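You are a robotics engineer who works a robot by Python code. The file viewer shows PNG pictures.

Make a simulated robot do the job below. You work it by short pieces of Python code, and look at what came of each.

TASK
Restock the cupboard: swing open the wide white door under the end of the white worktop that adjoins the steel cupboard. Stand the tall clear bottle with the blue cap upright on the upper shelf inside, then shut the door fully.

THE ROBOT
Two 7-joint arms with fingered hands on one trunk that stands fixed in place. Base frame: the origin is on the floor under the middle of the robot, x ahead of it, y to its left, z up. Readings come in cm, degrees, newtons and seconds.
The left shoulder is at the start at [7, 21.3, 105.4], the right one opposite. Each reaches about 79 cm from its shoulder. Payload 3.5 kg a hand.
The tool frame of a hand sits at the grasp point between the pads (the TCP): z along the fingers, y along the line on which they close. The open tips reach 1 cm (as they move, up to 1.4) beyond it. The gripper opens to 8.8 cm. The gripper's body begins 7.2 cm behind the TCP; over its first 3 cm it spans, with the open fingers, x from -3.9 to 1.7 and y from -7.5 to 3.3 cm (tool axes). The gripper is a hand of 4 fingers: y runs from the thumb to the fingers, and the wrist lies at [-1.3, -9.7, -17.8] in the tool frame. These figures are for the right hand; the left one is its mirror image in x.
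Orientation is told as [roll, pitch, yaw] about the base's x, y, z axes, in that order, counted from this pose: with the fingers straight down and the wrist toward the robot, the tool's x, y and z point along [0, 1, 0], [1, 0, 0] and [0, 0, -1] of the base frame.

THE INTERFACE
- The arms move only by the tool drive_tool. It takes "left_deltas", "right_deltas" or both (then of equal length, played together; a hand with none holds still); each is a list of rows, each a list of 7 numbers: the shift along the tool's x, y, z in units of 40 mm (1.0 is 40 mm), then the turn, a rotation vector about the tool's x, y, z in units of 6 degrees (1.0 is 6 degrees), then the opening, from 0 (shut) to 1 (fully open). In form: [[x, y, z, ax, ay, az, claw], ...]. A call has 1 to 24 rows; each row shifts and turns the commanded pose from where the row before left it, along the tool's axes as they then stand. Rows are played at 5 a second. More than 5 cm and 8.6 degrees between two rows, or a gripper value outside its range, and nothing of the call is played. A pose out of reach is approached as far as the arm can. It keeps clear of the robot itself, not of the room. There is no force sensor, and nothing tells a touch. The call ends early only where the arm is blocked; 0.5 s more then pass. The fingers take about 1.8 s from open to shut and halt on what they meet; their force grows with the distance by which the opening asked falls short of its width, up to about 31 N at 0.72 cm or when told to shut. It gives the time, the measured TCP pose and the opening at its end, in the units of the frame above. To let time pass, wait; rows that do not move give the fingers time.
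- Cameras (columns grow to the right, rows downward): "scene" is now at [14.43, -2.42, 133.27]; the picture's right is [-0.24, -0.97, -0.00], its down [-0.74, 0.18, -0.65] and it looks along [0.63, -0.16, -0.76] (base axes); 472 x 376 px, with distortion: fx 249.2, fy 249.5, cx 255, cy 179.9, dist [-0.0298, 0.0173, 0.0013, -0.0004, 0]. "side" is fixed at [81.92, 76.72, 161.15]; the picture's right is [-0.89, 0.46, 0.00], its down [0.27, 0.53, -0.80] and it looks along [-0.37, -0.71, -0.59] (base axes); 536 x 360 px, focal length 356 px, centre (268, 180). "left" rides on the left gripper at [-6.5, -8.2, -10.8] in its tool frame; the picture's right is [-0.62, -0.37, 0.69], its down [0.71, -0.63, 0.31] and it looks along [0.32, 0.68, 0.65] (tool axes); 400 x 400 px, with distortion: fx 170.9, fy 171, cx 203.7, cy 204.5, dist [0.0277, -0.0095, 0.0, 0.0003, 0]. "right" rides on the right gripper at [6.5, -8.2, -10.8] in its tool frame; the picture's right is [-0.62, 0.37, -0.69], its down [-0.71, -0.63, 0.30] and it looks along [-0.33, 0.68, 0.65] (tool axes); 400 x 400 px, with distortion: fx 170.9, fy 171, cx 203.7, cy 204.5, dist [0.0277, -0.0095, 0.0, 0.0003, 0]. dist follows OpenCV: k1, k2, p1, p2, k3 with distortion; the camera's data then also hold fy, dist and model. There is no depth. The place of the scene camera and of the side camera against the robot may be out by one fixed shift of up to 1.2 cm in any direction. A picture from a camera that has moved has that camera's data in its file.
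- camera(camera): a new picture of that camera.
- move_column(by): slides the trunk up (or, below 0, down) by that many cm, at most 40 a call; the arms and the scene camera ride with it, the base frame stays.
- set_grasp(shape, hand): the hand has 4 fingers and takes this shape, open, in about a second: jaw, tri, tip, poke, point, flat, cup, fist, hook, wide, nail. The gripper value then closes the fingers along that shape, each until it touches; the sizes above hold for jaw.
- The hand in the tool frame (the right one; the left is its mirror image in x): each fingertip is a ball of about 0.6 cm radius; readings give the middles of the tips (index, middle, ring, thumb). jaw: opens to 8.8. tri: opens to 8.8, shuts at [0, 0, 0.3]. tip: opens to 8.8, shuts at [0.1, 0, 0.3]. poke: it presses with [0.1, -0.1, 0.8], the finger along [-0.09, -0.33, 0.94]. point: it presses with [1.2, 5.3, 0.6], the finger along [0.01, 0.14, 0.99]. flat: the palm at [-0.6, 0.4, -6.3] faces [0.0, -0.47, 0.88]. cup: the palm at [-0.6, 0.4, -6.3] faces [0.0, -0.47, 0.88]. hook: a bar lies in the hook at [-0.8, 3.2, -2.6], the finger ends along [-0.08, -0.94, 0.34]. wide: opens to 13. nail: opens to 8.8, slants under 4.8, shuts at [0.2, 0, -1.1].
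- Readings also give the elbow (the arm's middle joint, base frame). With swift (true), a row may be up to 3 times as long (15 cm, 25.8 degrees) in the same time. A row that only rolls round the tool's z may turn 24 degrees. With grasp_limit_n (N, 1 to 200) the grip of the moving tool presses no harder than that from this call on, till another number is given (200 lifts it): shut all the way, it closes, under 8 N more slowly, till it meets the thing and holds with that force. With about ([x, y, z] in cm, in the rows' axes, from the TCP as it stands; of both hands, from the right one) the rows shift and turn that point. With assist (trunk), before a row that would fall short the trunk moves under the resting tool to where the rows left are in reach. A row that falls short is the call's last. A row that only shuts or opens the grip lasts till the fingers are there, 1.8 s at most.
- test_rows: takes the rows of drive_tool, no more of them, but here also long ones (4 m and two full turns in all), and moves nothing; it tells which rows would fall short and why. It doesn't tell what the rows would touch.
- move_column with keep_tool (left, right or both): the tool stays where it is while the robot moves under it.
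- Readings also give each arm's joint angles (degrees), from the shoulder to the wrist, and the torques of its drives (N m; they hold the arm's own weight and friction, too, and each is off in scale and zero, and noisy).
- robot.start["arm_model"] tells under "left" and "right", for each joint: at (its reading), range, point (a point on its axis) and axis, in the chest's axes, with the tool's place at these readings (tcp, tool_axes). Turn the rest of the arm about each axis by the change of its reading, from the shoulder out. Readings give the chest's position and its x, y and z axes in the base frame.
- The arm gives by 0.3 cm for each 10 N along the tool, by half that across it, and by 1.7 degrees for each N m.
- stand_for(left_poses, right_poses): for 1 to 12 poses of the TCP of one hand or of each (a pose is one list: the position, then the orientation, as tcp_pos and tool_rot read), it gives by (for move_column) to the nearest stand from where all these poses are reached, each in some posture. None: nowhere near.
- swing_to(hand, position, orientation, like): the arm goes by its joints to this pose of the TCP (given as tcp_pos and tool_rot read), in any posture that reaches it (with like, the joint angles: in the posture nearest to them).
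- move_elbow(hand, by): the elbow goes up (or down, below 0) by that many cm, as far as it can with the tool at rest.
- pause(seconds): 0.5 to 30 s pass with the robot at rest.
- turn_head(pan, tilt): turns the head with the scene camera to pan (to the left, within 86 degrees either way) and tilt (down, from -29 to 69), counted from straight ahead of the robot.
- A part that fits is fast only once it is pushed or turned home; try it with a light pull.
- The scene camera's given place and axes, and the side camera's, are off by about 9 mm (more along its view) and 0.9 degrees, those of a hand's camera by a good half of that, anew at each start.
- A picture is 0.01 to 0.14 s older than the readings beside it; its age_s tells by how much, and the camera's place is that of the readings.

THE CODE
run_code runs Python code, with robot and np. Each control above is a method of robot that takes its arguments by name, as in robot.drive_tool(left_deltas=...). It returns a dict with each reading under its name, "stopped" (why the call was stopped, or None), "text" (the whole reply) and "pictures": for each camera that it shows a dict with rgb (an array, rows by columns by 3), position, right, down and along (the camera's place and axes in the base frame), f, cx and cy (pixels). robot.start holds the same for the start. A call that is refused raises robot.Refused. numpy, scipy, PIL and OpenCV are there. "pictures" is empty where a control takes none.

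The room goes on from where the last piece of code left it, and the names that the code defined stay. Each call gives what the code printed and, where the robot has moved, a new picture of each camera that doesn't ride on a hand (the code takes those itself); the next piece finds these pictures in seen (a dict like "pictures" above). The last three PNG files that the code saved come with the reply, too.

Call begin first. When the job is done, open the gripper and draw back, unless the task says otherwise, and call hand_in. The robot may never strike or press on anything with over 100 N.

Request:
begin()

```text
The code runs in /workdir/runs/start0.
clock: 0.0
left_tcp_pos: [56.26, 1.74, 123.65]
left_tool_rot: [0.0, 0.1, 0.0]
left_grip_width: 8.75
left_shape: jaw
left_fingertips: [[-0.49, 4.88, 0.22], [0.87, 4.96, 0.22], [2.4, 5.01, 0.01], [-0.01, -4.99, 0.11]]
left_joint angles: [155.8, -16.7, 15.8, 44.2, 20.4, -72.3, 2.5]
left_joint torques: [11.08, 5.33, -1.0, -5.4, 0.15, 0.45, 0.05]
left_elbow: [21.01, 11.99, 129.58]
right_tcp_pos: [40.68, -41.49, 118.89]
right_tool_rot: [0.1, 0.1, 0.1]
right_grip_width: 8.76
right_shape: jaw
right_fingertips: [[0.45, 4.9, 0.19], [-0.96, 4.97, 0.31], [-2.26, 5.06, 0.04], [0.01, -5.03, 0.0]]
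right_joint angles: [169.8, -0.1, -64.4, 83.3, -70.4, -45.3, 8.7]
right_joint torques: [4.33, -6.64, -1.26, -6.89, 0.15, 0.54, -0.01]
right_elbow: [13.14, -23.95, 134.39]
trunk travel left (down, up): [-61.7, 22.3]
chest position: [0.17, -0.15, 105.35]
chest axes: [[1.0, -0.0002, -0.0025], [0.0002, 1.0, 0.0013], [0.0025, -0.0013, 1.0]]
head pan, tilt: [-13.9, 49.3]
at 0 s; pictures: scene, side
```

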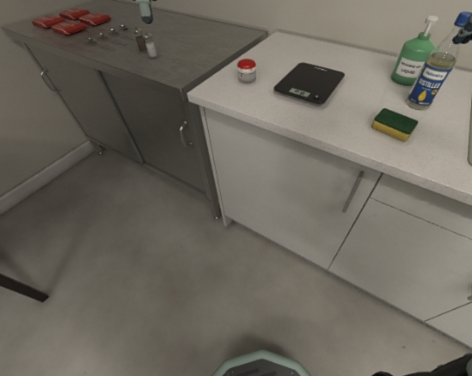

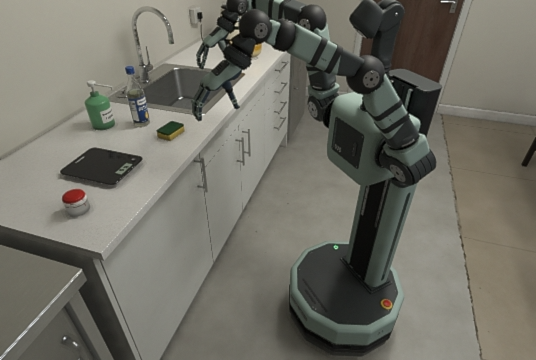

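```python
import numpy as np, cv2, json
from PIL import Image
S=robot.start
print(S.keys())
for k,v in S['pictures'].items():
    print(k,{a:(b if a!='rgb' else b.shape) for a,b in v.items()})
print(json.dumps(S['arm_model'],default=lambda o:np.asarray(o).tolist()))
def save(p,name,s=2.5,crop=None):
    im=Image.fromarray(np.asarray(p['rgb']).astype(np.uint8))
    if crop: im=im.crop(crop)
    im=im.resize((int(im.width*s),int(im.height*s)),Image.BICUBIC); im.save(name)
save(S['pictures']['scene'],'a.png',3);save(S['pictures']['side'],'b.png',3)
```

```text
dict_keys(['stopped', 'text', 'clock', 'left_tcp_pos', 'left_tool_rot', 'left_grip_width', 'left_shape', 'left_fingertips', 'left_joint angles', 'left_joint torques', 'left_elbow', 'right_tcp_pos', 'right_tool_rot', 'right_grip_width', 'right_shape', 'right_fingertips', 'right_joint angles', 'right_joint torques', 'right_elbow', 'trunk travel left (down, up)', 'chest position', 'chest axes', 'head pan, tilt', 'pictures', 'arm_model'])
scene {'position': array([ 14.43,  -2.42, 133.27]), 'right': array([-2.400e-01, -9.708e-01, -7.000e-04]), 'down': array([-0.7373,  0.1828, -0.6503]), 'along': array([ 0.6314, -0.1556, -0.7597]), 'f': 249.2, 'cx': 255.0, 'cy': 179.9, 'fy': 249.5, 'dist': array([-0.0298,  0.0173,  0.0013, -0.0004,  0.    ]), 'model': 'radial', 'age_s': 0.018, 'rgb': (376, 472, 3)}
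right {'position': array([ 32.55, -34.86, 129.92]), 'right': array([ 0.3689, -0.6208,  0.6917]), 'down': array([-0.6304, -0.714 , -0.3045]), 'along': array([ 0.683 , -0.3237, -0.6548]), 'f': 170.9, 'cx': 203.7, 'cy': 204.5, 'fy': 171.0, 'dist': array([ 0.0277, -0.0095,  0.    ,  0.0003,  0.    ]), 'model': 'radial', 'age_s': 0.033, 'rgb': (400, 400, 3)}
left {'position': array([ 48.03,  -4.88, 134.46]), 'right': array([-0.3683, -0.6194, -0.6933]), 'down': array([-0.6295,  0.7149, -0.3044]), 'along': array([ 0.6842,  0.3243, -0.6532]), 'f': 170.9, 'cx': 203.7, 'cy': 204.5, 'fy': 171.0, 'dist': array([ 0.0277, -0.0095,  0.    ,  0.0003,  0.    ]), 'model': 'radial', 'age_s': 0.038, 'rgb': (400, 400, 3)}
side {'position': array([ 81.92,  76.72, 161.15]), 'right': array([-0.8875,  0.4608,  0.    ]), 'down': array([ 0.2738,  0.5272, -0.8044]), 'along': array([-0.3707, -0.7139, -0.5941]), 'f': 356.2, 'cx': 268.0, 'cy': 180.0, 'age_s': 0.048, 'rgb': (360, 536, 3)}
{"left": {"at": [155.76, -16.67, 15.82, 44.22, 20.43, -72.26, 2.49], "range": [[-66.0, 170.0], [-23.0, 147.0], [-147.0, 147.0], [2.0, 144.0], [-84.0, 84.0], [-115.0, 115.0], [-172.0, 172.0]], "point": [[6.74, 14.68, 0.01], [6.74, 21.43, 0.0], [10.21, 18.9, 7.75], [20.73, 12.24, 24.48], [39.06, 3.62, 33.93], [45.87, 3.32, 36.33], [49.2, 3.32, 31.95]], "axis": [[0.0, -1.0, 0.0013], [-0.9128, 0.0005, 0.4084], [-0.3912, 0.2858, -0.8748], [0.3615, 0.9219, 0.1395], [-0.3337, -0.0117, 0.9426], [-0.0348, -0.9991, -0.0248], [-0.6048, 0.0013, 0.7963]], "slides": [false, false, false, false, false, false, false], "tcp": [55.63, 2.03, 18.59], "tool_axes": [[0.0002, 1.0, -0.0015], [1.0, -0.0002, 0.0038], [0.0038, -0.0015, -1.0]]}, "right": {"at": [169.83, -0.07, -64.39, 83.29, -70.43, -45.33, 8.69], "range": [[-66.0, 170.0], [-23.0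, 147.0], [-147.0, 147.0], [2.0, 144.0], [-84.0, 84.0], [-115.0, 115.0], [-172.0, 172.0]], "point": [[6.74, -14.4, 0.05], [6.74, -21.15, 0.06], [8.28, -21.13, 8.78], [13.11, -23.69, 28.91], [23.29, -43.22, 32.7], [30.41, -42.44, 31.73], [33.74, -42.45, 27.35]], "axis": [[0.0, -1.0, 0.0013], [0.9847, -0.0002, -0.1742], [0.1742, 0.0025, 0.9847], [0.8879, 0.432, -0.1581], [-0.1232, -0.1079, -0.9865], [0.1202, -0.9884, 0.0931], [0.6049, -0.0014, -0.7963]], "slides": [false, false, false, false, false, false, false], "tcp": [40.17, -41.21, 13.98], "tool_axes": [[0.0002, 1.0, -0.0017], [1.0, -0.0002, 0.0038], [0.0038, -0.0017, -1.0]]}}
at 0 s; pictures: a.png, b.png
```

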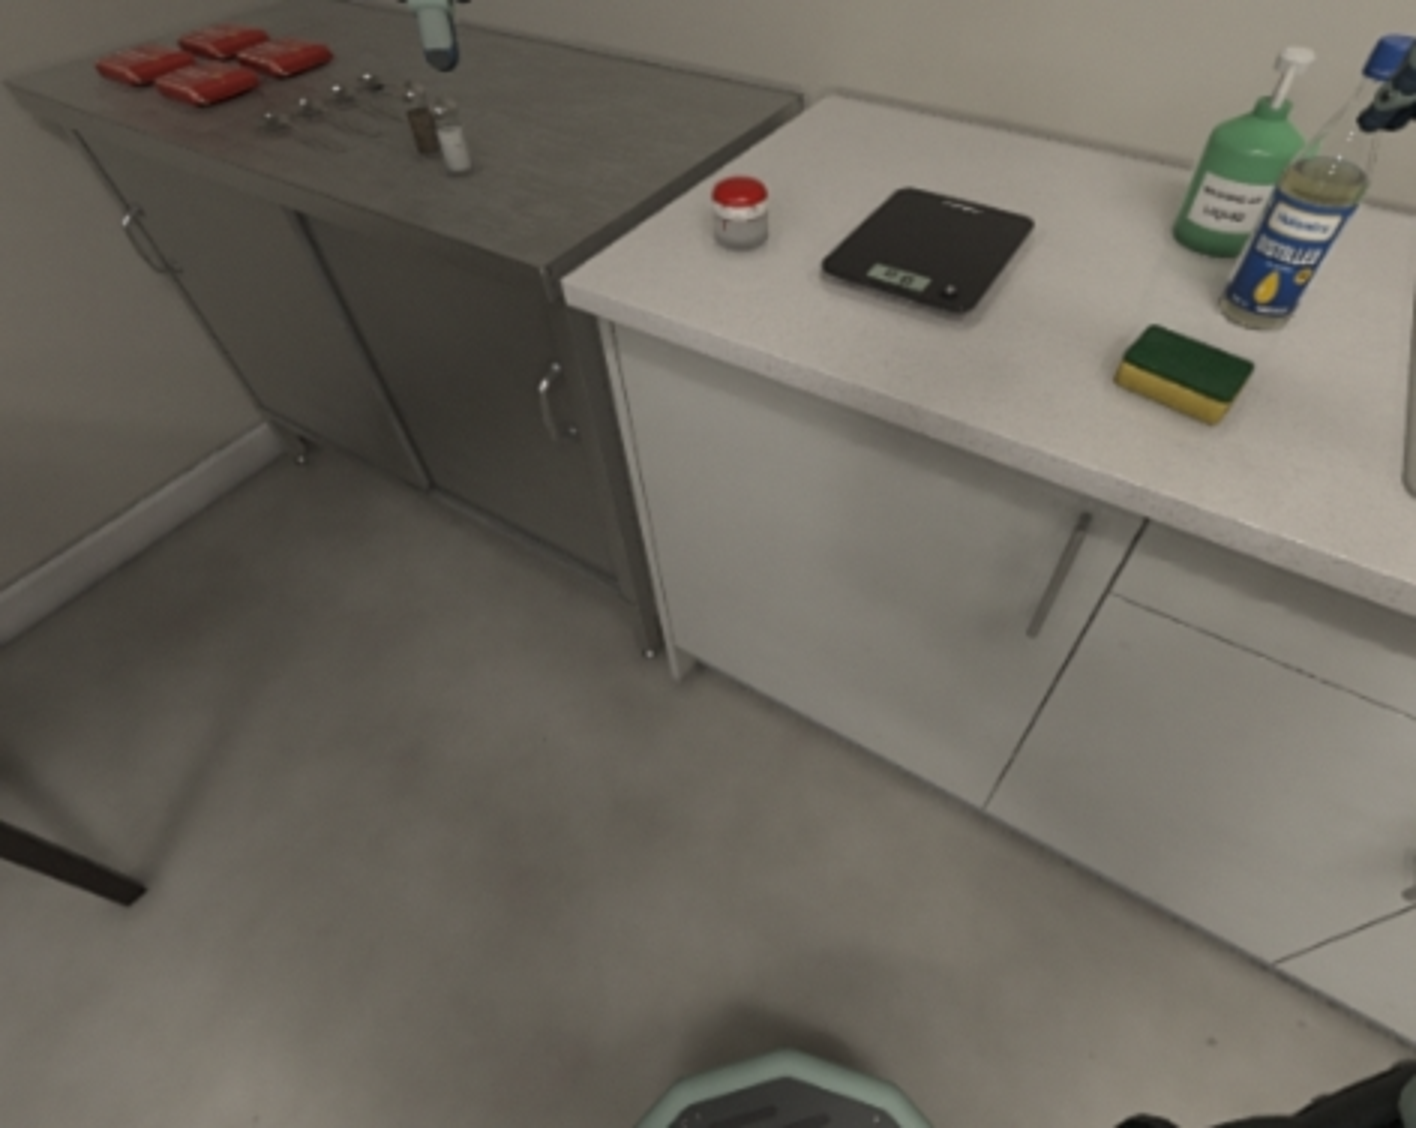

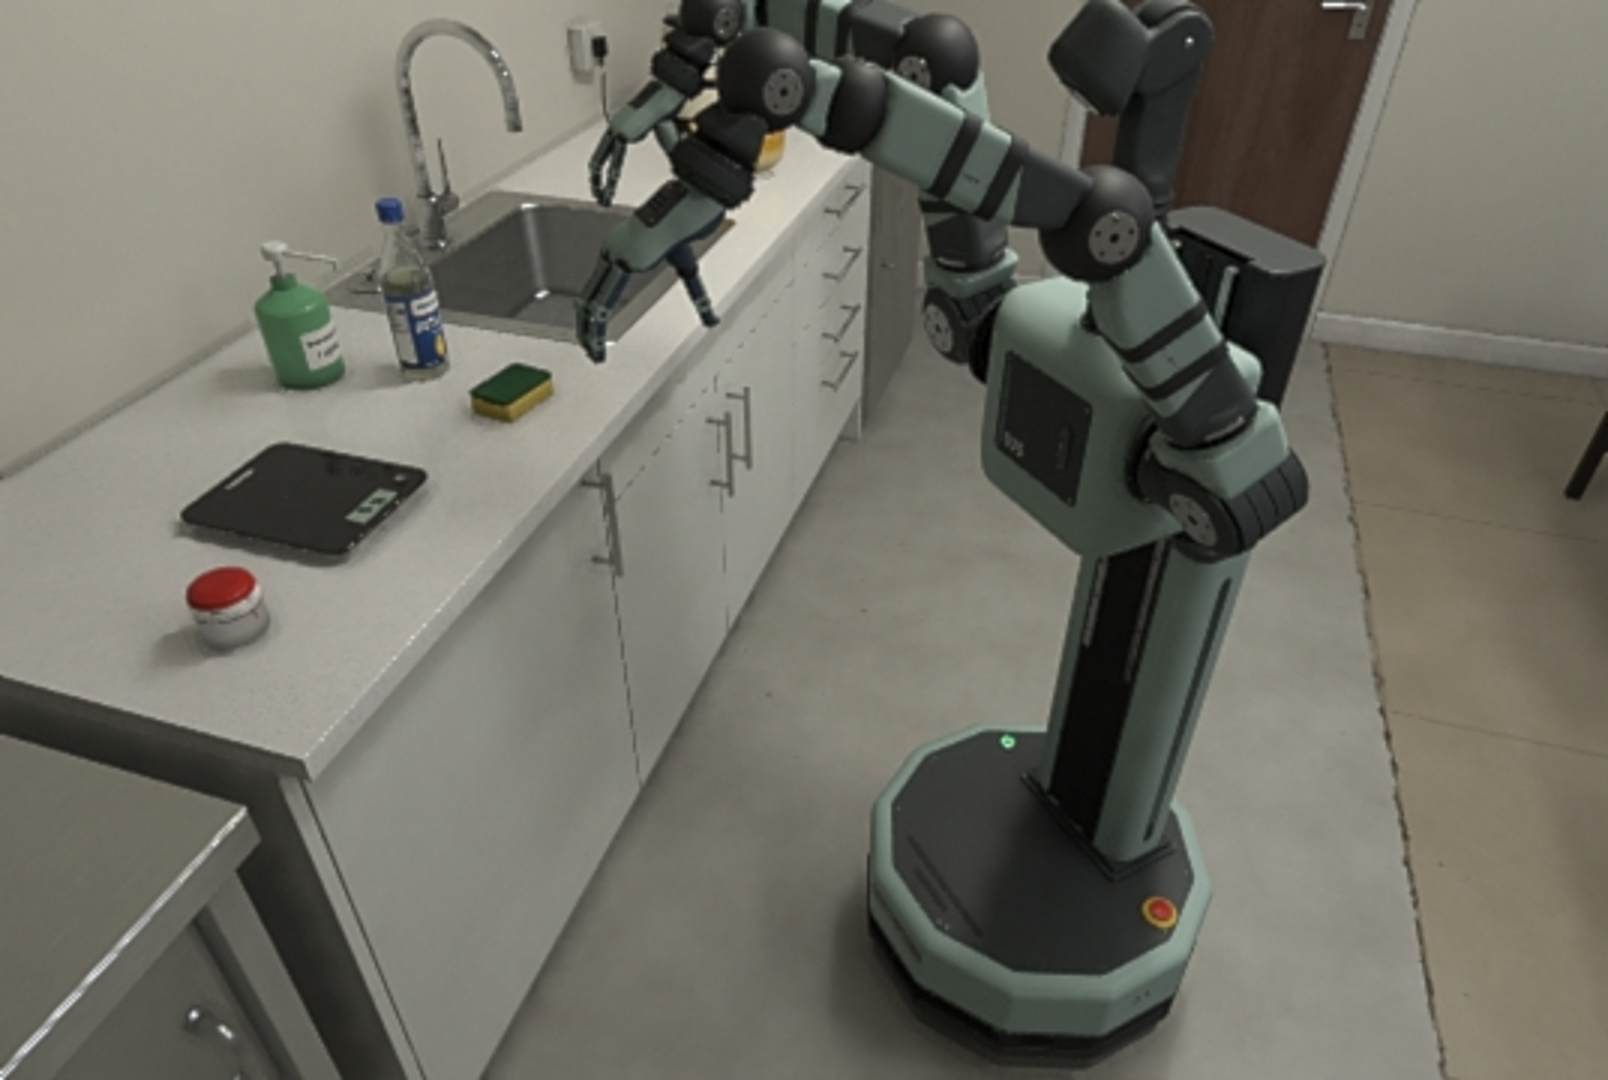

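```python
from scipy.spatial.transform import Rotation as Rot
np.set_printoptions(precision=2,suppress=True,linewidth=150)
def KD(p):
    K=np.array([[p['f'],0,p['cx']],[0,p.get('fy',p['f']),p['cy']],[0,0,1.]])
    return K,np.array(p.get('dist',np.zeros(5)),float)
def ray(p,u,v):
    K,D=KD(p)
    x,y=cv2.undistortPoints(np.array([[[u,v]]],float),K,D).ravel()
    d=np.array(p['right'])*x+np.array(p['down'])*y+np.array(p['along'])
    return np.array(p['position'],float),d/np.linalg.norm(d)
def proj(p,X):
    X=np.atleast_2d(np.array(X,float))-p['position']
    C=np.stack([X@p['right'],X@p['down'],X@p['along']],1)
    K,D=KD(p)
    return cv2.projectPoints(C,np.zeros(3),np.zeros(3),K,D)[0].reshape(-1,2)
def tri(*obs):
    A=np.zeros((3,3));b=np.zeros(3);R=[]
    for p,u,v in obs:
        o,d=ray(p,u,v);M=np.eye(3)-np.outer(d,d);A+=M;b+=M@o;R.append((o,M))
    X=np.linalg.solve(A,b)
    return X,[round(float(np.linalg.norm(M@(X-o))),2) for o,M in R]
def onz(p,u,v,z):
    o,d=ray(p,u,v);return o+d*(z-o[2])/d[2]
def onplane(p,u,v,P,n):
    o,d=ray(p,u,v);return o+d*((np.array(P)-o)@n)/(d@n)
sc0=S['pictures']['scene'];sd0=S['pictures']['side']
def f3(a,s=3): return (a+0.5)/s-0.5
pts={'corner':((565,281),(305,762)),'handle_top':((1086,514),(606,473)),'handle_bot':((1033,635),(619,574)),
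'door_br':((985,808),(639,789)),'cap':((1396,42),(389,203)),'redtop':((740,190),(222,586)),'sponge':((1187,360),(512,382)),'bottle_base':((1255,310),(424,367)),'pump':((1295,53),(274,247)),
'door_tl':((612,322),(301,781))}
for k,(a,b) in pts.items():
    print(k,*tri((sc0,f3(a[0]),f3(a[1])),(sd0,f3(b[0]),f3(b[1]))))
save(S['pictures']['left'],'a.png',2.5);save(S['pictures']['right'],'b.png',2.5)
```

```text
corner [91.2   0.91 90.62] [0.22, 0.22]
handle_top [ 50.68 -40.3   85.02] [0.1, 0.1]
handle_bot [ 50.27 -40.56  67.28] [0.49, 0.49]
door_br [ 50.02 -47.54  14.56] [0.23, 0.23]
cap [ 66.93 -65.42 115.34] [0.25, 0.25]
redtop [ 94.61 -19.43  96.8 ] [0.28, 0.28]
sponge [ 58.35 -51.47  94.54] [0.37, 0.37]
bottle_base [ 67.14 -66.68  91.88] [0.35, 0.35]
pump [ 81.24 -71.2  110.25] [0.2, 0.2]
door_tl [92.55 -3.42 84.2 ] [0.45, 0.45]
at 0 s; pictures: a.png, b.png
```

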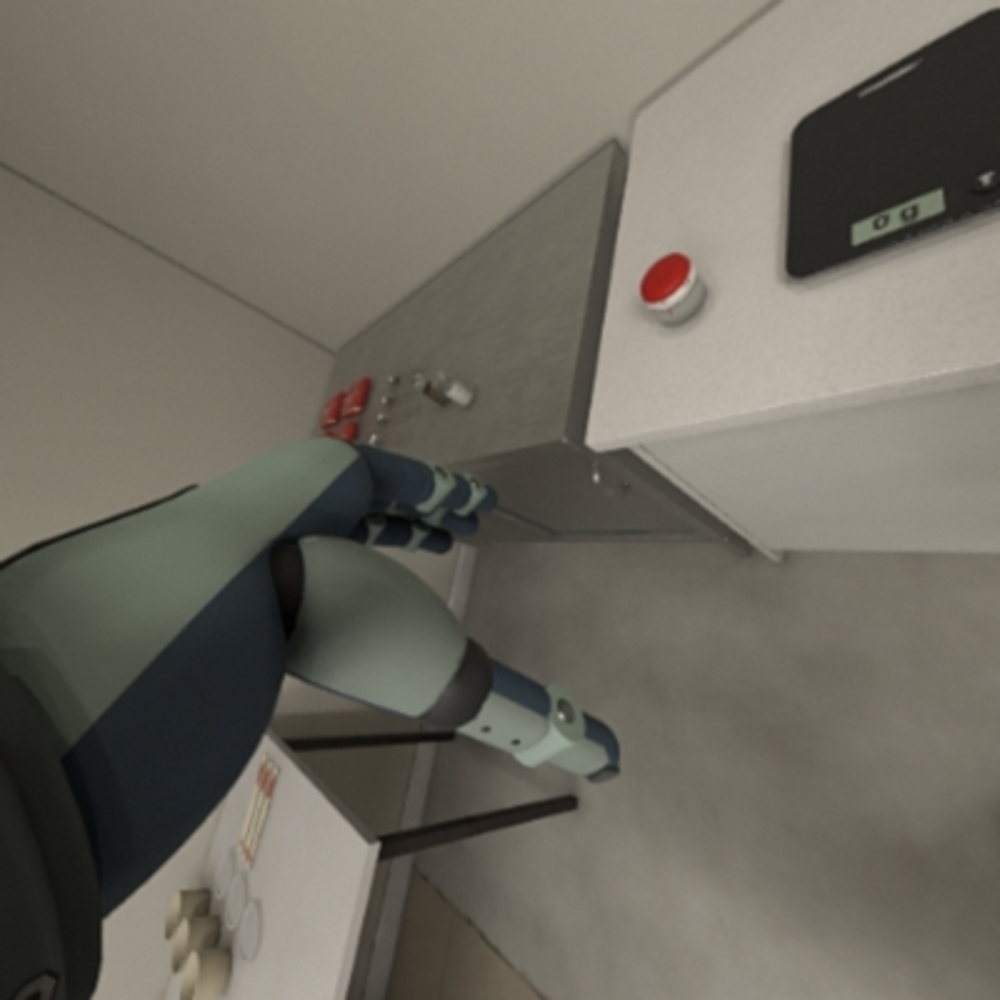

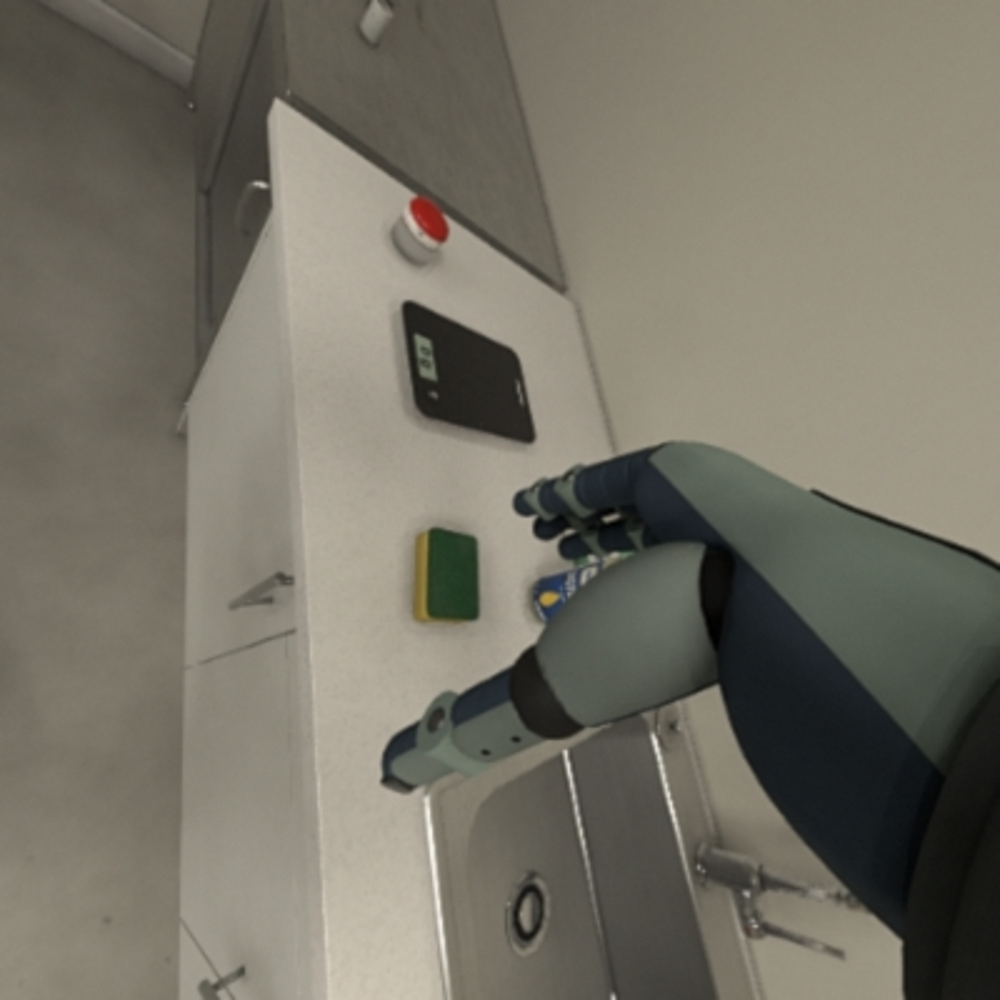

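```python
from scipy.optimize import least_squares
AM=S['arm_model']
R0=np.array([[0,1,0],[1,0,0],[0,0,-1.]]).T
def rpy2R(r): return Rot.from_euler('xyz',r,degrees=True).as_matrix()@R0
def R2rpy(R): return Rot.from_matrix(R@R0.T).as_euler('xyz',degrees=True)
st=dict(S)
def upd(r):
    for k,v in r.items():
        if k not in('pictures','text'): st[k]=v
    return r
def chest(): return np.array(st['chest position'],float),np.array(st['chest axes'],float).T
def fk(h,q,cz=None):
    m=AM[h];R=np.eye(3);t=np.zeros(3);P=[]
    for i in range(7):
        a=np.array(m['axis'][i]);a=a/np.linalg.norm(a);p=np.array(m['point'][i])
        P.append(R@p+t)
        Ri=Rot.from_rotvec(a*np.radians(q[i]-m['at'][i])).as_matrix()
        t=R@(p-Ri@p)+t;R=R@Ri
    c,C=chest()
    if cz is not None: c=np.array([c[0],c[1],cz])
    T=np.array(m['tool_axes']).T
    return C@(R@np.array(m['tcp'])+t)+c, C@R@T, np.array(P)@C.T+c
def ik(h,p,R,q0,cz=None,w=0.002):
    rg=np.array(AM[h]['range']);q0=np.clip(np.array(q0,float),rg[:,0]+1.1,rg[:,1]-1.1)
    def f(q):
        a,B,_=fk(h,q,cz)
        return np.r_[a-p,Rot.from_matrix(B@R.T).as_rotvec()*30,w*(q-q0)]
    s=least_squares(f,q0,bounds=(rg[:,0]+1,rg[:,1]-1))
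    return s.x,np.linalg.norm(s.fun[:3]),np.degrees(np.linalg.norm(s.fun[3:6])/30)
for h in('left','right'):
    p,R,P=fk(h,st[h+'_joint angles']);print(p,st[h+'_tcp_pos'],R2rpy(R));print(P)
    p,R,P=fk(h,[0,0,0,90,0,0,0]);print('q=0,0,0,90',p,'\n',R,'\n',P)
upd(robot.turn_head(pan=-45,tilt=45)); sc1=robot.camera(camera='scene')['pictures']['scene']; save(sc1,'a.png',3)
upd(robot.turn_head(pan=30,tilt=55)); sc2=robot.camera(camera='scene')['pictures']['scene']; save(sc2,'b.png',2)
upd(robot.turn_head(pan=-20,tilt=69)); sc3=robot.camera(camera='scene')['pictures']['scene']; save(sc3,'c.png',2)
```

```text
[ 55.82   1.83 123.84] [56.26, 1.74, 123.65] [ 0.02 -0.1  -0.04]
[[  6.91  14.53 105.36]
 [  6.91  21.28 105.36]
 [ 10.4   18.73 113.1 ]
 [ 20.94  12.04 129.8 ]
 [ 39.29   3.4  139.21]
 [ 46.1    3.09 141.6 ]
 [ 49.42   3.1  137.21]]
q=0,0,0,90 [-45.4   20.03  75.93] 
 [[ 0.  -0.6 -0.8]
 [ 1.   0.   0. ]
 [-0.  -0.8  0.6]] 
 [[  6.91  14.53 105.36]
 [  6.91  21.28 105.36]
 [  6.91  21.28  96.5 ]
 [  4.02  21.28  75.85]
 [-18.14  21.28  72.96]
 [-25.37  21.28  72.97]
 [-30.87  21.29  72.96]]
[ 40.38 -41.39 119.17] [40.68, -41.49, 118.89] [-0.04 -0.07 -0.06]
[[  6.91 -14.55 105.36]
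 [  6.91 -21.3  105.37]
 [  8.47 -21.29 114.08]
 [ 13.36 -23.86 134.19]
 [ 23.55 -43.4  137.94]
 [ 30.67 -42.63 136.94]
 [ 33.98 -42.64 132.56]]
q=0,0,0,90 [-45.41 -20.03  75.93] 
 [[ 0.  -0.6 -0.8]
 [ 1.  -0.   0. ]
 [-0.  -0.8  0.6]] 
 [[  6.91 -14.55 105.36]
 [  6.91 -21.3  105.36]
 [  6.91 -21.3   96.51]
 [  4.01 -21.3   75.85]
 [-18.15 -21.3   72.97]
 [-25.38 -21.29  72.96]
 [-30.88 -21.29  72.96]]
at 5 s; pictures: scene, side, a.png, b.png, c.png
```

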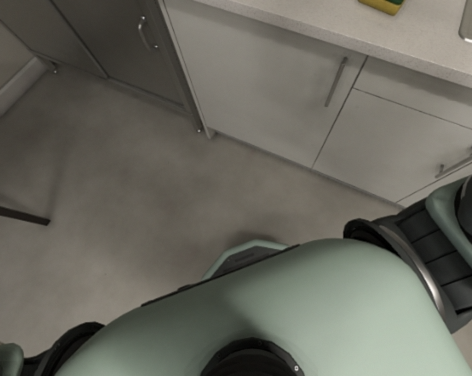

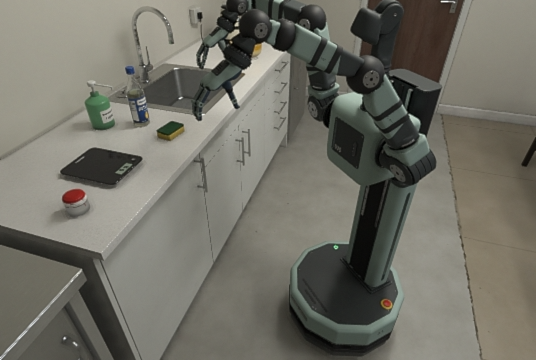

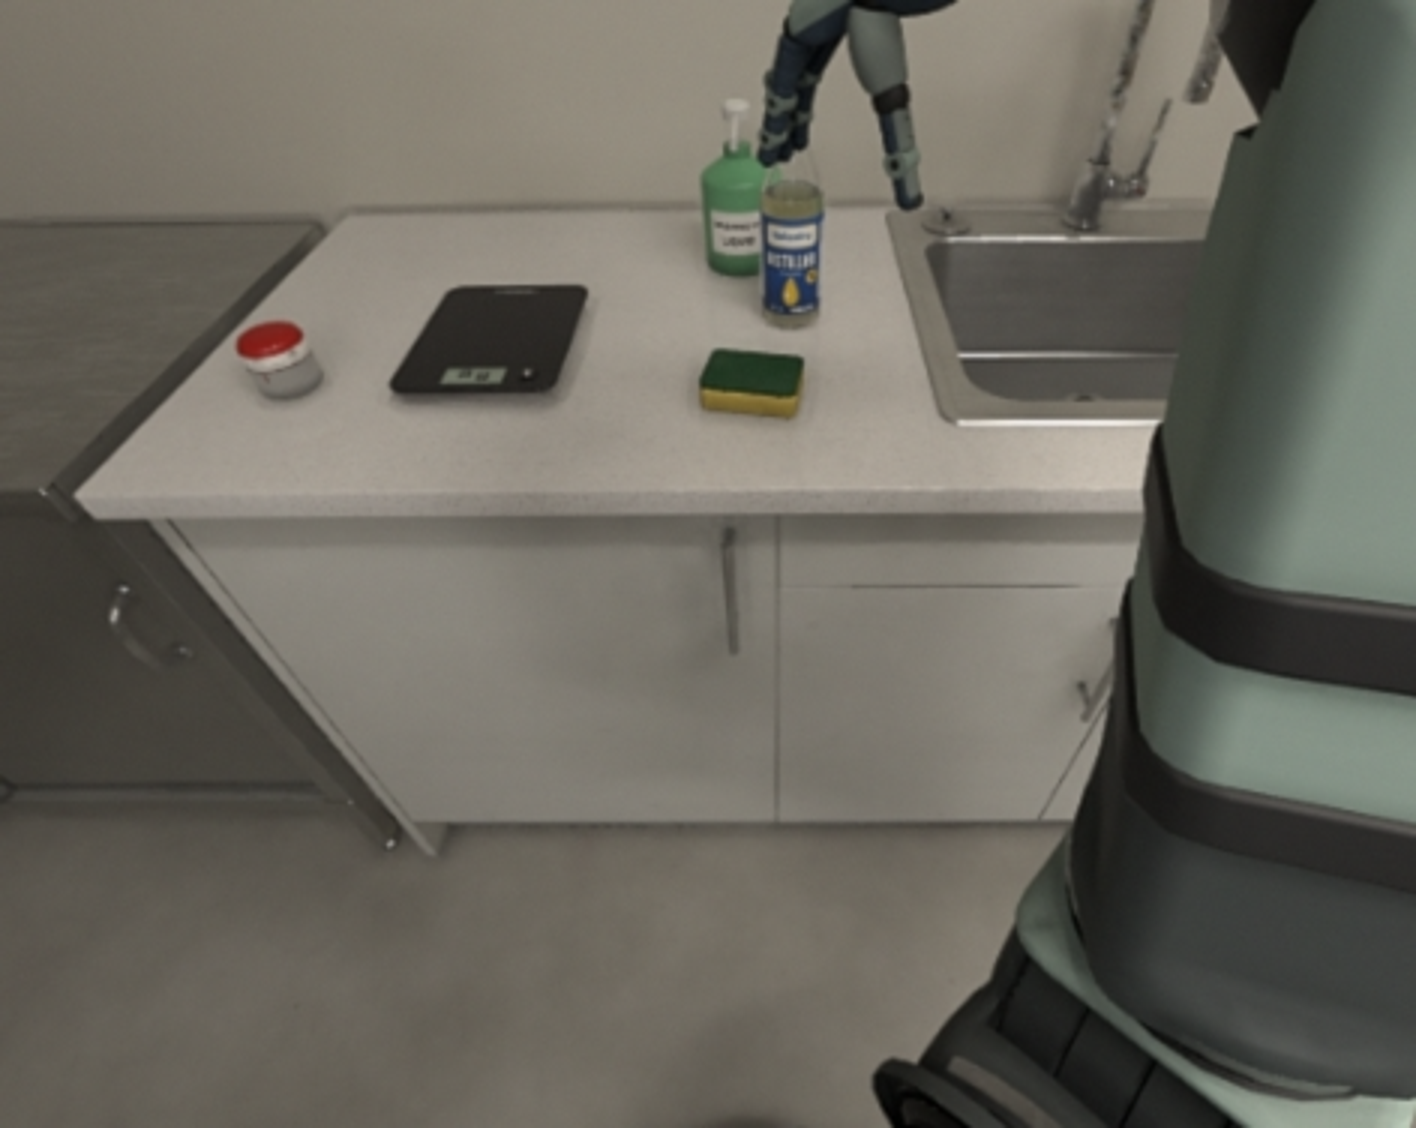

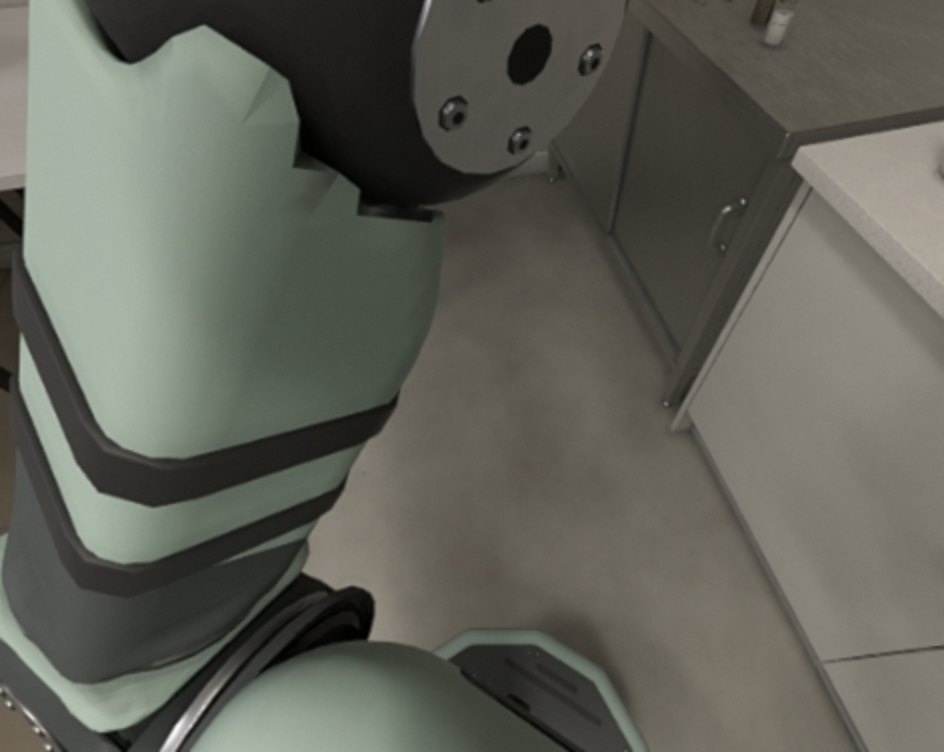

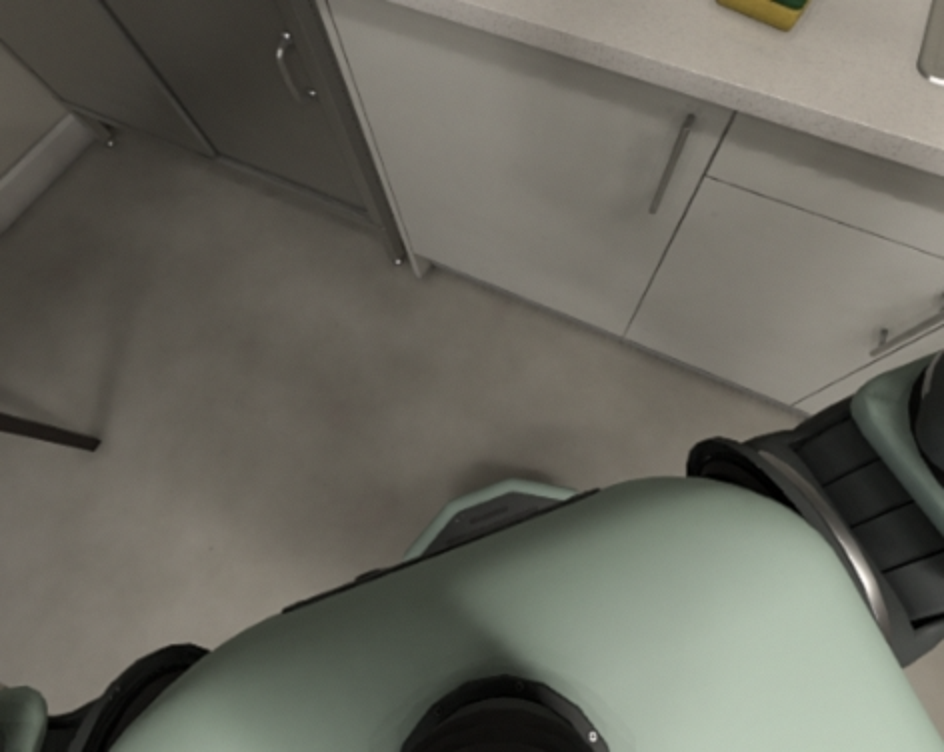

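```python
def g(p,u,v,s): return (p,f3(u,s),f3(v,s))
rc0=S['pictures']['right'];lc0=S['pictures']['left']
print('corner',*tri(g(sc0,565,281,3),g(sd0,305,762,3),g(sc1,75,493,3),g(rc0,276,98,2.5),g(lc0,586,445,2.5)))
print('corner hand cams',*tri(g(rc0,276,98,2.5),g(lc0,586,445,2.5)))
print('htop',*tri(g(sc0,1086,514,3),g(sd0,606,473,3),g(sc1,729,530,3),g(rc0,280,577,2.5)))
print('hbot',*tri(g(sc0,1033,635,3),g(sd0,619,574,3),g(sc1,734,653,3),g(rc0,232,606,2.5)))
print('door br',*tri(g(sc0,985,808,3),g(sd0,639,789,3),g(sc1,777,821,3),g(rc0,185,668,2.5)))
for u,v in[(75,493),(600,492),(1130,490)]: print('edge',onz(*g(sc1,u,v,3),90.6))
for u,v in[(305,762),(500,548),(600,440),(860,155)]: print('edge side',onz(*g(sd0,u,v,3),90.6))
for u,v in[(414,821),(777,821),(1040,820)]: print('door bottom',onz(*g(sc1,u,v,3),14.5))
print('base', tri(g(sc0,789,1050,3),g(sd0,870,830,3)))
for z in(15,20,25): print(z,onz(*g(sc0,789,1050,3),z),onz(*g(sd0,868,850,3),z),onz(*g(sd0,1213,880,3),z))
print('green light',tri(g(sd0,1007,741,3),g(sc0,877,1119,3)))
print('bottle',onz(*g(sc1,791,327,3),90.6),onz(*g(sd0,424,379,3),90.6),onz(*g(sc0,1250,329,3),90.6))
print('sink',onz(*g(sc1,950,424,3),90.6),'back',onz(*g(sc1,600,208,3),90.6))
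```

```text
corner [90.79  1.34 90.71] [0.32, 0.62, 0.37, 0.7, 0.24]
corner hand cams [90.06  1.33 91.22] [0.41, 0.41]
htop [ 49.98 -39.65  85.3 ] [0.54, 0.79, 0.22, 1.23]
hbot [ 49.69 -39.6   67.67] [0.25, 1.25, 0.53, 0.84]
door br [ 49.26 -46.12  15.92] [0.69, 1.27, 0.57, 1.29]
edge [90.28  1.43 90.6 ]
edge [ 57.37 -31.57  90.6 ]
edge [ 24.61 -64.94  90.6 ]
edge side [91.31  0.6  90.6 ]
edge side [ 68.31 -22.39  90.6 ]
edge side [ 51.1  -39.32  90.6 ]
edge side [ -37.85 -127.96   90.6 ]
door bottom [91.27 -3.96 14.5 ]
door bottom [ 49.1  -46.52  14.5 ]
door bottom [ 18.44 -77.34  14.5 ]
base (array([25.38, -8.38, 32.53]), [1.38, 1.38])
15 [26.05 -8.36 15.  ] [ 21.13 -17.73  15.  ] [-25.24  12.93  15.  ]
20 [25.56 -8.11 20.  ] [ 23.21 -14.5   20.  ] [-21.57  15.11  20.  ]
25 [25.06 -7.86 25.  ] [ 25.29 -11.27  25.  ] [-17.9   17.29  25.  ]
green light (array([11.76, -8.35, 48.39]), [6.18, 6.18])
bottle [ 65.3  -64.07  90.6 ] [ 67.61 -66.44  90.6 ] [ 65.44 -65.24  90.6 ]
sink [ 41.54 -61.61  90.6 ] back [109.6  -69.36  90.6 ]
at 5 s; pictures: none, as the robot has not moved
```

```python
E=np.array([1,1,0])/2**.5; M=np.array([1,-1,0])/2**.5; Z=np.array([0,0,1.])
def W(a,d,z): return E*a+M*d+Z*z
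def C(p): p=np.array(p); return np.stack([p@E,p@M,p@Z],-1)
def Rh(h,psi,phi=0):
    psi,phi=np.radians([psi,phi]);z=np.array([np.cos(psi)*np.cos(phi),np.sin(psi)*np.cos(phi),-np.sin(phi)])
    up=Z-z*(z@Z);up/=np.linalg.norm(up);x=up if h=='right' else -up
    return np.stack([x,np.cross(z,x),z],1)
rng=np.random.default_rng(0)
def sols(h,p,R,cz,n=25):
    rg=np.array(AM[h]['range']);out=[]
    for i in range(n):
        q,e,er=ik(h,p,R,rng.uniform(rg[:,0],rg[:,1]),cz,w=0.0005)
        if e<0.2 and er<0.5:
            out.append((q,fk(h,q,cz)[2][3]))
    out.sort(key=lambda s:s[1][2]);return out
hinge=W(61.8,67.5,0);H0=W(7.3,63.5,76.5)
def Rz(a): return Rot.from_euler('z',a,degrees=True).as_matrix()
def Hat(th): return hinge+Rz(-th)@(H0-hinge)
for th,rel in[(0,-30),(0,-20),(40,-15),(75,0)]:
    R=Rh('left',-45-th+rel);p=Hat(th)-R@np.array([0.8,3.2,-2.6])
    print('door',th,rel,p,R2rpy(R))
    for q,e in sols('left',p,R,83,14): print('   ',q.round(0),e)
for psi in(0,-15):
    R=Rh('right',psi);p=np.array([67,-66,101.])+R@np.array([0,0,1.])
    print('bottle',psi)
    for q,e in sols('right',p,R,105,14): print('   ',q.round(0),e)
```

```text
door 0 -30 [ 47.65 -43.08  77.3 ] [-90.   0.  15.]
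door 0 -20 [ 48.26 -43.45  77.3 ] [-90.   0.  25.]
door 40 -15 [33.18 -6.8  77.3 ] [-90.   0. -10.]
door 75 0 [42.16 26.03 77.3 ] [-90.   0. -30.]
    [ 51.  80. 126.  94.  16. -70. -19.] [13.77 49.93 79.6 ]
    [ 92.  81.  73.  94. -13. -70.  -3.] [14.2  50.02 82.37]
    [ -65.  104. -143.   92.  -42.  -68.   14.] [16.09 49.42 84.76]
    [115.  75.  37.  92. -42. -68.  14.] [16.14 49.4  84.8 ]
    [ -64.  106. -146.   91.  -46.  -67.   16.] [16.49 49.27 85.08]
    [ -64.  106. -146.   91.  -46.  -67.   16.] [16.5  49.27 85.08]
    [ -64.  106. -146.   91.  -46.  -67.   16.] [16.5  49.27 85.08]
    [118.  72.  28.  89. -55. -66.  22.] [17.47 48.86 85.74]
    [119.  61.  12.  82. -83. -56.  37.] [21.31 46.78 87.66]
    [119.  61.  12.  82. -83. -56.  37.] [21.31 46.78 87.66]
bottle 0
    [ 68.  61. 117.  49.  -6.  22. -14.] [ 22.58 -45.99 100.11]
    [ 69.  62. 115.  49.  -6.  22. -12.] [ 22.56 -46.05 100.36]
    [  81.   14.  -91.   49.    7.   26. -171.] [ 34.49 -31.39 100.92]
    [ 76.  63. 101.  49.  -7.  22.  -4.] [ 22.55 -46.28 101.76]
    [89. 63. 77. 49. -7. 24. 10.] [ 22.81 -46.31 104.04]
    [93. 63. 69. 49. -7. 24. 14.] [ 22.96 -46.24 104.73]
    [101.  20. -53.  49.   4.  30. 140.] [ 33.7  -33.5  108.59]
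    [111.  55.  27.  49.  -7.  27.  43.] [ 24.76 -44.64 109.  ]
    [115.  46.   4.  49.  -5.  29.  66.] [ 26.89 -42.32 111.19]
    [115.  45.   2.  49.  -5.  29.  68.] [ 27.03 -42.17 111.28]
bottle -15
    [  64.   17. -138.   48.  -15.    9. -124.] [ 32.69 -31.95  94.96]
    [  70.   13. -121.   48.   -9.    7. -142.] [ 33.96 -30.25  96.79]
    [ 71.  56. 113.  48. -13.  40. -17.] [ 25.06 -44.17  99.82]
    [  82.    9.  -93.   49.    3.    6. -171.] [ 35.28 -28.94 100.98]
    [  82.    9.  -93.   49.    3.    6. -171.] [ 35.28 -28.94 100.98]
    [ 75.  57. 103.  48. -10.  42.  -9.] [ 24.93 -44.51 101.03]
    [81. 58. 93. 48. -7. 43. -1.] [ 24.92 -44.7  102.28]
    [111.  43.  20.  47.  18.  37.  66.] [ 28.67 -40.7  110.46]
    [111.  34.   1.  46.  23.  31.  89.] [ 30.79 -37.78 111.13]
at 5 s; pictures: none, as the robot has not moved
```

```python
def margin(h,q):
    rg=np.array(AM[h]['range']);return np.minimum(q-rg[:,0],rg[:,1]-q)
def bestik(h,p,R,cz,seeds,w=0.0005):
    b=None
    for s in seeds:
        q,e,er=ik(h,p,R,s,cz,w=w)
        if e<0.2 and er<0.5:
            m=margin(h,q).min()
            if b is None or m>b[0]: b=(m,q,fk(h,q,cz)[2][3])
    return b
seeds=[[90,60,75,90,0,60,10],[120,20,20,100,0,-60,0],[60,20,110,110,0,80,0],[130,10,0,110,40,60,90],[120,0,0,100,-40,80,90],[110,0,-30,100,0,60,120]]
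import time;t=time.time()
for cz in(80,95,110):
  for th,psi in[(0,-10),(12,-10),(25,-10),(25,0)]:
    R=Rh('right',psi);p=Hat(th)-R@np.array([-0.8,3.2,-2.6])
    b=bestik('right',p,R,cz,seeds)
    print(cz,th,psi,p,None if b is None else (round(b[0]),b[1].round(0),b[2]))
print(time.time()-t)
print('table leg',onz(*g(sc0,135,900,3),0),'table corner',onz(*g(lc0,380,843,2.5),75),onz(*g(lc0,577,803,2.5),0))
```

```text
80 0 -10 [ 53.18 -37.04  77.3 ] (9, array([ 96.,  69.,  76., 128.,   4., 106.,  12.]), array([ 20.06, -47.87,  80.7 ]))
80 12 -10 [ 46.66 -27.66  77.3 ] None
80 25 -10 [ 41.96 -16.21  77.3 ] None
80 25 0 [ 41.45 -15.71  77.3 ] None
95 0 -10 [ 53.18 -37.04  77.3 ] (6, array([ 98.,  53.,  41., 116.,   1., 109.,  44.]), array([ 26.45, -43.59,  95.66]))
95 12 -10 [ 46.66 -27.66  77.3 ] None
95 25 -10 [ 41.96 -16.21  77.3 ] None
95 25 0 [ 41.45 -15.71  77.3 ] None
110 0 -10 [ 53.18 -37.04  77.3 ] (10, array([ 74.,  38.,  41.,  90.,  -3., 105.,  58.]), array([ 29.82, -37.92, 101.18]))
110 12 -10 [ 46.66 -27.66  77.3 ] None
110 25 -10 [ 41.96 -16.21  77.3 ] None
110 25 0 [ 41.45 -15.71  77.3 ] None
4.0069968700408936
table leg [73.91 92.    0.  ] table corner [75.61 87.81 75.  ] [76.35 93.94  0.  ]
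at 5 s; pictures: none, as the robot has not moved
```

```python
def Rflip(R): return R@np.diag([-1,-1,1.])
seedsF=[[110,20,20,110,0,-60,0],[120,0,-40,100,-60,-45,10],[100,50,60,110,0,60,-160],[100,30,40,110,0,60,170],[80,-10,-90,110,0,-70,0],[100,0,0,110,0,80,-100],[100,0,0,110,0,-80,100],[100,0,0,110,0,-80,-80]]
for cz in(85,100,115):
  for th,psi in[(0,-70),(12,-75),(25,-85)]:
    R=Rflip(Rh('right',psi));p=Hat(th)-R@np.array([-0.8,3.2,-2.6])
    b=bestik('right',p,R,cz,seedsF)
    print('flip',cz,th,psi,p,None if b is None else (round(b[0]),b[1].round(0),b[2]))
for cz in(85,100,115):
 for phi in(0,20):
  for th,psi in[(0,10),(12,10),(20,10)]:
    R=Rh('right',psi,phi);p=Hat(th)-R@np.array([-0.8,3.2,-2.6])
    b=bestik('right',p,R,cz,seeds)
    print('up',cz,phi,th,psi,p,None if b is None else (round(b[0]),b[1].round(0),b[2]))
```

```text
flip 85 0 -70 [ 47.95 -43.28  75.7 ] (11, array([ 136.,   68.,   29.,  133.,   40.,   90., -116.]), array([ 17.5 , -48.03,  92.27]))
flip 85 12 -75 [ 41.12 -33.7   75.7 ] None
flip 85 25 -85 [ 35.89 -21.78  75.7 ] None
flip 100 0 -70 [ 47.95 -43.28  75.7 ] (14, array([ 109.,   37.,    7.,  117.,    4.,  101., -105.]), array([ 30.27, -38.88, 104.97]))
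flip 100 12 -75 [ 41.12 -33.7   75.7 ] None
flip 100 25 -85 [ 35.89 -21.78  75.7 ] None
flip 115 0 -70 [ 47.95 -43.28  75.7 ] (16, array([  76.,   30.,   16.,   87.,   -5.,   99., -104.]), array([ 31.53, -35.15, 105.97]))
flip 115 12 -75 [ 41.12 -33.7   75.7 ] None
flip 115 25 -85 [ 35.89 -21.78  75.7 ] None
up 85 0 0 10 [ 52.07 -36.14  77.3 ] (11, array([140.,  24., -17., 133., -32.,  88.,  51.]), array([ 26.16, -34.12, 103.58]))
up 85 0 12 10 [ 45.55 -26.76  77.3 ] None
up 85 0 20 10 [ 42.35 -19.84  77.3 ] None
up 85 20 0 10 [ 52.18 -36.12  76.36] (10, array([148.,  22.,   4., 134.,  50.,  57., 107.]), array([ 23.86, -31.95, 106.89]))
up 85 20 12 10 [ 45.66 -26.74  76.36] None
up 85 20 20 10 [ 42.46 -19.81  76.36] None
up 100 0 0 10 [ 52.07 -36.14  77.3 ] (15, array([107.,  28.,   1., 116.,  -2., 100.,  79.]), array([ 32.62, -35.19, 105.04]))
up 100 0 12 10 [ 45.55 -26.76  77.3 ] None
up 100 0 20 10 [ 42.35 -19.84  77.3 ] None
up 100 20 0 10 [ 52.18 -36.12  76.36] (23, array([114.,  45.,  21., 121.,  39.,  82.,  80.]), array([ 27.89, -41.28, 106.36]))
up 100 20 12 10 [ 45.66 -26.74  76.36] (8, array([106.,  37.,  18., 136., -15., 107.,  36.]), array([ 30.8 , -38.44, 103.9 ]))
up 100 20 20 10 [ 42.46 -19.81  76.36] None
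up 115 0 0 10 [ 52.07 -36.14  77.3 ] (17, array([75., 25., 15., 84.,  6., 98., 88.]), array([ 32.3 , -33.16, 105.33]))
up 115 0 12 10 [ 45.55 -26.76  77.3 ] (1, array([  1.,  27., 120.,  85., -83.,  12., -61.]), array([  8.64, -32.33,  87.54]))
up 115 0 20 10 [ 42.35 -19.84  77.3 ] None
up 115 20 0 10 [ 52.18 -36.12  76.36] (32, array([ 82.,  34.,  12.,  94., -33.,  83.,  35.]), array([ 31.11, -37.23, 108.71]))
up 115 20 12 10 [ 45.66 -26.74  76.36] (12, array([ 76.,  30.,  28., 108.,   2., 103.,  58.]), array([ 31.75, -34.99, 106.36]))
up 115 20 20 10 [ 42.46 -19.81  76.36] (1, array([ 68.,  25.,  37., 110.,  -0., 114.,  50.]), array([ 31.61, -32.11, 102.67]))
at 5 s; pictures: none, as the robot has not moved
```

```python
def track(h,poses,q0,cz):
    q=np.array(q0,float);out=[]
    rg=np.array(AM[h]['range']);mid=rg.mean(1)
    for p,R in poses:
        def f(x):
            a,B,_=fk(h,x,cz)
            return np.r_[a-p,Rot.from_matrix(B@R.T).as_rotvec()*30,0.001*(x-q),0.3*np.exp(-margin(h,x)/12)]
        s=least_squares(f,np.clip(q,rg[:,0]+1.1,rg[:,1]-1.1),bounds=(rg[:,0]+1,rg[:,1]-1));q=s.x
        out.append((q,np.linalg.norm(s.fun[:3]),np.degrees(np.linalg.norm(s.fun[3:6])/30),fk(h,q,cz)[2][3]))
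    return out
for cz in(95,105,115):
  for phi in(15,30):
    ths=[(0,-10),(10,-5),(20,5),(30,15),(40,25)]
    poses=[(Hat(th),Rflip(Rh('right',-45-th+rel,phi))) for th,rel in ths]
    print(cz,phi)
    for (th,rel),(q,e,er,el) in zip(ths,track('right',poses,[100,35,10,100,5,90,-105],cz)): print('  ',th,rel,q.round(0),round(e,1),round(er,1),round(margin('right',q).min()),el)
def Rdown(yaw): return rpy2R([0,0,yaw])
def doorpt(th,r,z,off=0): # off: into the door from its outer face
    return hinge+Rz(-th)@(-E*r+M*off)+Z*z
for cz in(105,120):
  for h,s,q0 in(('right',135,[120,20,0,90,0,30,-100]),('left',-45,[120,20,0,90,0,30,90])):
    ths=[20,35,50,65,80]
    poses=[(doorpt(th,50,84,1),Rdown(s-th)) for th in ths]
    print(h,cz)
    for th,(q,e,er,el) in zip(ths,track(h,poses,q0,cz)): print('  ',th,q.round(0),round(e,1),round(er,1),round(margin(h,q).min()),el)
```

```text
95 15
   0 -10 [125.  -1. -30. 129. -28.  79. -85.] 0.0 0.0 15 [ 32.63 -22.43 109.73]
   10 -5 [ 125.   13.  -10.  143.  -44.   98. -122.] 0.0 0.0 1 [ 31.91 -28.35 109.32]
   20 5 [  99.   43.   45.  143.   -3.  114. -136.] 2.7 1.4 1 [ 30.02 -39.82  96.43]
   30 15 [  86.   39.   63.  143.   -1.  114. -144.] 5.7 9.9 1 [ 31.26 -37.95  91.98]
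   40 25 [  76.   23.   74.  130.   -0.  114. -150.] 8.4 14.8 1 [ 34.15 -30.23  87.44]
95 30
   0 -10 [ 142.   24.  -21.  129.  -24.   55. -102.] 0.0 0.0 15 [ 25.41 -34.14 114.31]
   10 -5 [129.  -3.  10. 143.  72.  61.   5.] 0.5 0.2 1 [ 31.62 -19.15 111.27]
   20 5 [128. -22.  29. 143.  83.  34.  23.] 3.0 2.8 1 [ 29.71  -8.96 109.42]
   30 15 [138. -22.  53. 143.  83.  16.  16.] 2.4 5.2 1 [ 25.96  -8.11 113.52]
   40 25 [141. -22.  65. 133.  83.   7.   6.] 3.9 8.8 1 [ 24.45  -7.81 114.75]
105 15
   0 -10 [109.  12. -13. 117.  -4.  87. -76.] 0.0 0.0 27 [ 35.06 -27.99 111.52]
   10 -5 [ 104.   27.   11.  129.   -6.  104. -104.] 0.0 0.0 11 [ 33.31 -34.32 108.65]
   20 5 [  91.   31.   33.  132.   -0.  114. -115.] 1.5 2.9 1 [ 33.06 -35.14 103.01]
   30 15 [  80.   26.   50.  128.   -0.  114. -127.] 4.8 8.8 1 [ 33.62 -32.38  98.47]
   40 25 [  70.   12.   61.  113.   -0.  114. -135.] 6.9 11.3 1 [ 34.04 -24.86  93.58]
105 30
   0 -10 [ 117.   28.  -16.  118.  -44.   64. -116.] 0.0 0.0 26 [ 31.02 -35.9  114.22]
   10 -5 [ 112.   19.   -8.  132.  -49.   87. -120.] 0.0 0.0 12 [ 33.74 -31.37 112.64]
   20 5 [ 102.   21.   15.  138.  -34.  107. -120.] 0.0 0.0 6 [ 34.74 -31.02 108.26]
   30 15 [  74.   32.   60.  135.   -0.  114. -127.] 2.0 3.7 1 [ 31.71 -35.03  96.3 ]
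   40 25 [  65.   18.   71.  122.   -0.  114. -134.] 4.3 7.5 1 [ 32.62 -27.88  91.78]
115 15
   0 -10 [ 89.  16.  -6.  99.  -9.  88. -83.] 0.0 0.0 27 [ 35.12 -29.79 111.62]
   10 -5 [ 84.  22.  14. 109.  -4. 103. -97.] 0.0 0.0 12 [ 34.03 -31.93 109.48]
   20 5 [  75.   20.   30.  113.   -0.  114. -105.] 0.5 0.9 1 [ 33.44 -30.24 105.24]
   30 15 [  67.   14.   43.  107.   -0.  114. -116.] 3.2 5.1 1 [ 32.88 -26.46 101.66]
   40 25 [  58.    0.   52.   91.   -0.  114. -125.] 4.4 5.4 1 [ 31.03 -19.03  97.91]
115 30
   0 -10 [ 96.  17. -15. 102. -33.  72. -92.] 0.0 0.0 40 [ 34.98 -30.87 115.02]
   10 -5 [  93.   21.    2.  116.  -29.   89. -104.] 0.0 0.0 26 [ 34.58 -31.87 113.61]
   20 5 [  83.   23.   24.  121.  -13.  104. -105.] 0.0 0.0 11 [ 34.12 -31.54 109.18]
   30 15 [  67.   20.   47.  117.   -0.  114. -111.] 0.2 0.3 1 [ 32.5  -29.16 102.25]
   40 25 [  59.    8.   59.  105.   -0.  114. -120.] 1.6 2.4 1 [ 31.43 -22.87  98.41]
right 105
   20 [ 130.   28.    2.   86.  -18.  -66. -116.] 0.0 0.0 40 [ 28.67 -35.08 119.71]
   35 [137.  25.  13. 110. -11. -38. -99.] 0.0 0.0 33 [ 27.42 -33.12 122.88]
   50 [132.  16.  33. 114.  -2. -15. -74.] 0.0 0.0 30 [ 29.98 -27.74 122.5 ]
   65 [119.   3.  57.  99.  22.  -5. -56.] 0.0 0.0 26 [ 33.65 -20.29 117.8 ]
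   80 [ 97. -20.  84.  53.  52.   2. -70.] 0.0 0.0 3 [ 33.58  -8.71 108.09]
left 105
   20 [100. -21.  79.  56.  47.  -5. -70.] 0.0 0.0 2 [ 33.03   7.86 109.15]
   35 [102.   7.  80.  94.  43.  -5. -77.] 0.0 0.0 30 [ 36.02  21.98 110.63]
   50 [105.  29.  74. 107.  41. -19. -98.] 0.0 0.0 37 [ 33.28  33.24 111.41]
   65 [ 114.   39.   59.   99.   42.  -43. -128.] 0.0 0.0 42 [ 29.83  37.99 113.68]
   80 [ 121.   26.   21.   73.   14.  -75. -141.] 0.0 0.0 31 [ 31.32  33.36 116.74]
right 120
   20 [ 105.   26.    5.   74.  -23.  -56. -120.] 0.0 0.0 49 [ 33.26 -34.23 124.23]
   35 [ 111.   22.   13.   99.  -16.  -27. -108.] 0.0 0.0 45 [ 33.75 -31.54 127.37]
   50 [106.  13.  31. 104.  -4.  -4. -88.] 0.0 0.0 36 [ 35.55 -26.35 125.81]
   65 [ 92.   2.  57.  88.  22.   7. -75.] 0.0 0.0 25 [ 36.53 -19.94 119.46]
   80 [  65.  -22.  104.   38.   43.   25. -111.] 0.0 0.0 1 [ 31.15  -7.73 109.65]
left 120
   20 [  66.  -22.   99.   42.   44.   20. -111.] 0.4 0.6 1 [ 31.14   7.58 109.79]
   35 [  68.    6.   93.   82.   49.   13. -107.] 0.0 0.0 29 [ 34.54  21.6  109.24]
   50 [  75.   27.   85.   95.   47.   -4. -121.] 0.0 0.0 37 [ 33.36  32.34 112.43]
   65 [  90.   36.   63.   88.   41.  -31. -142.] 0.0 0.0 30 [ 32.31  36.52 118.53]
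   80 [  98.   24.   23.   61.    7.  -67. -144.] 0.0 0.0 28 [ 34.46  32.17 121.36]
at 5 s; pictures: none, as the robot has not moved
```

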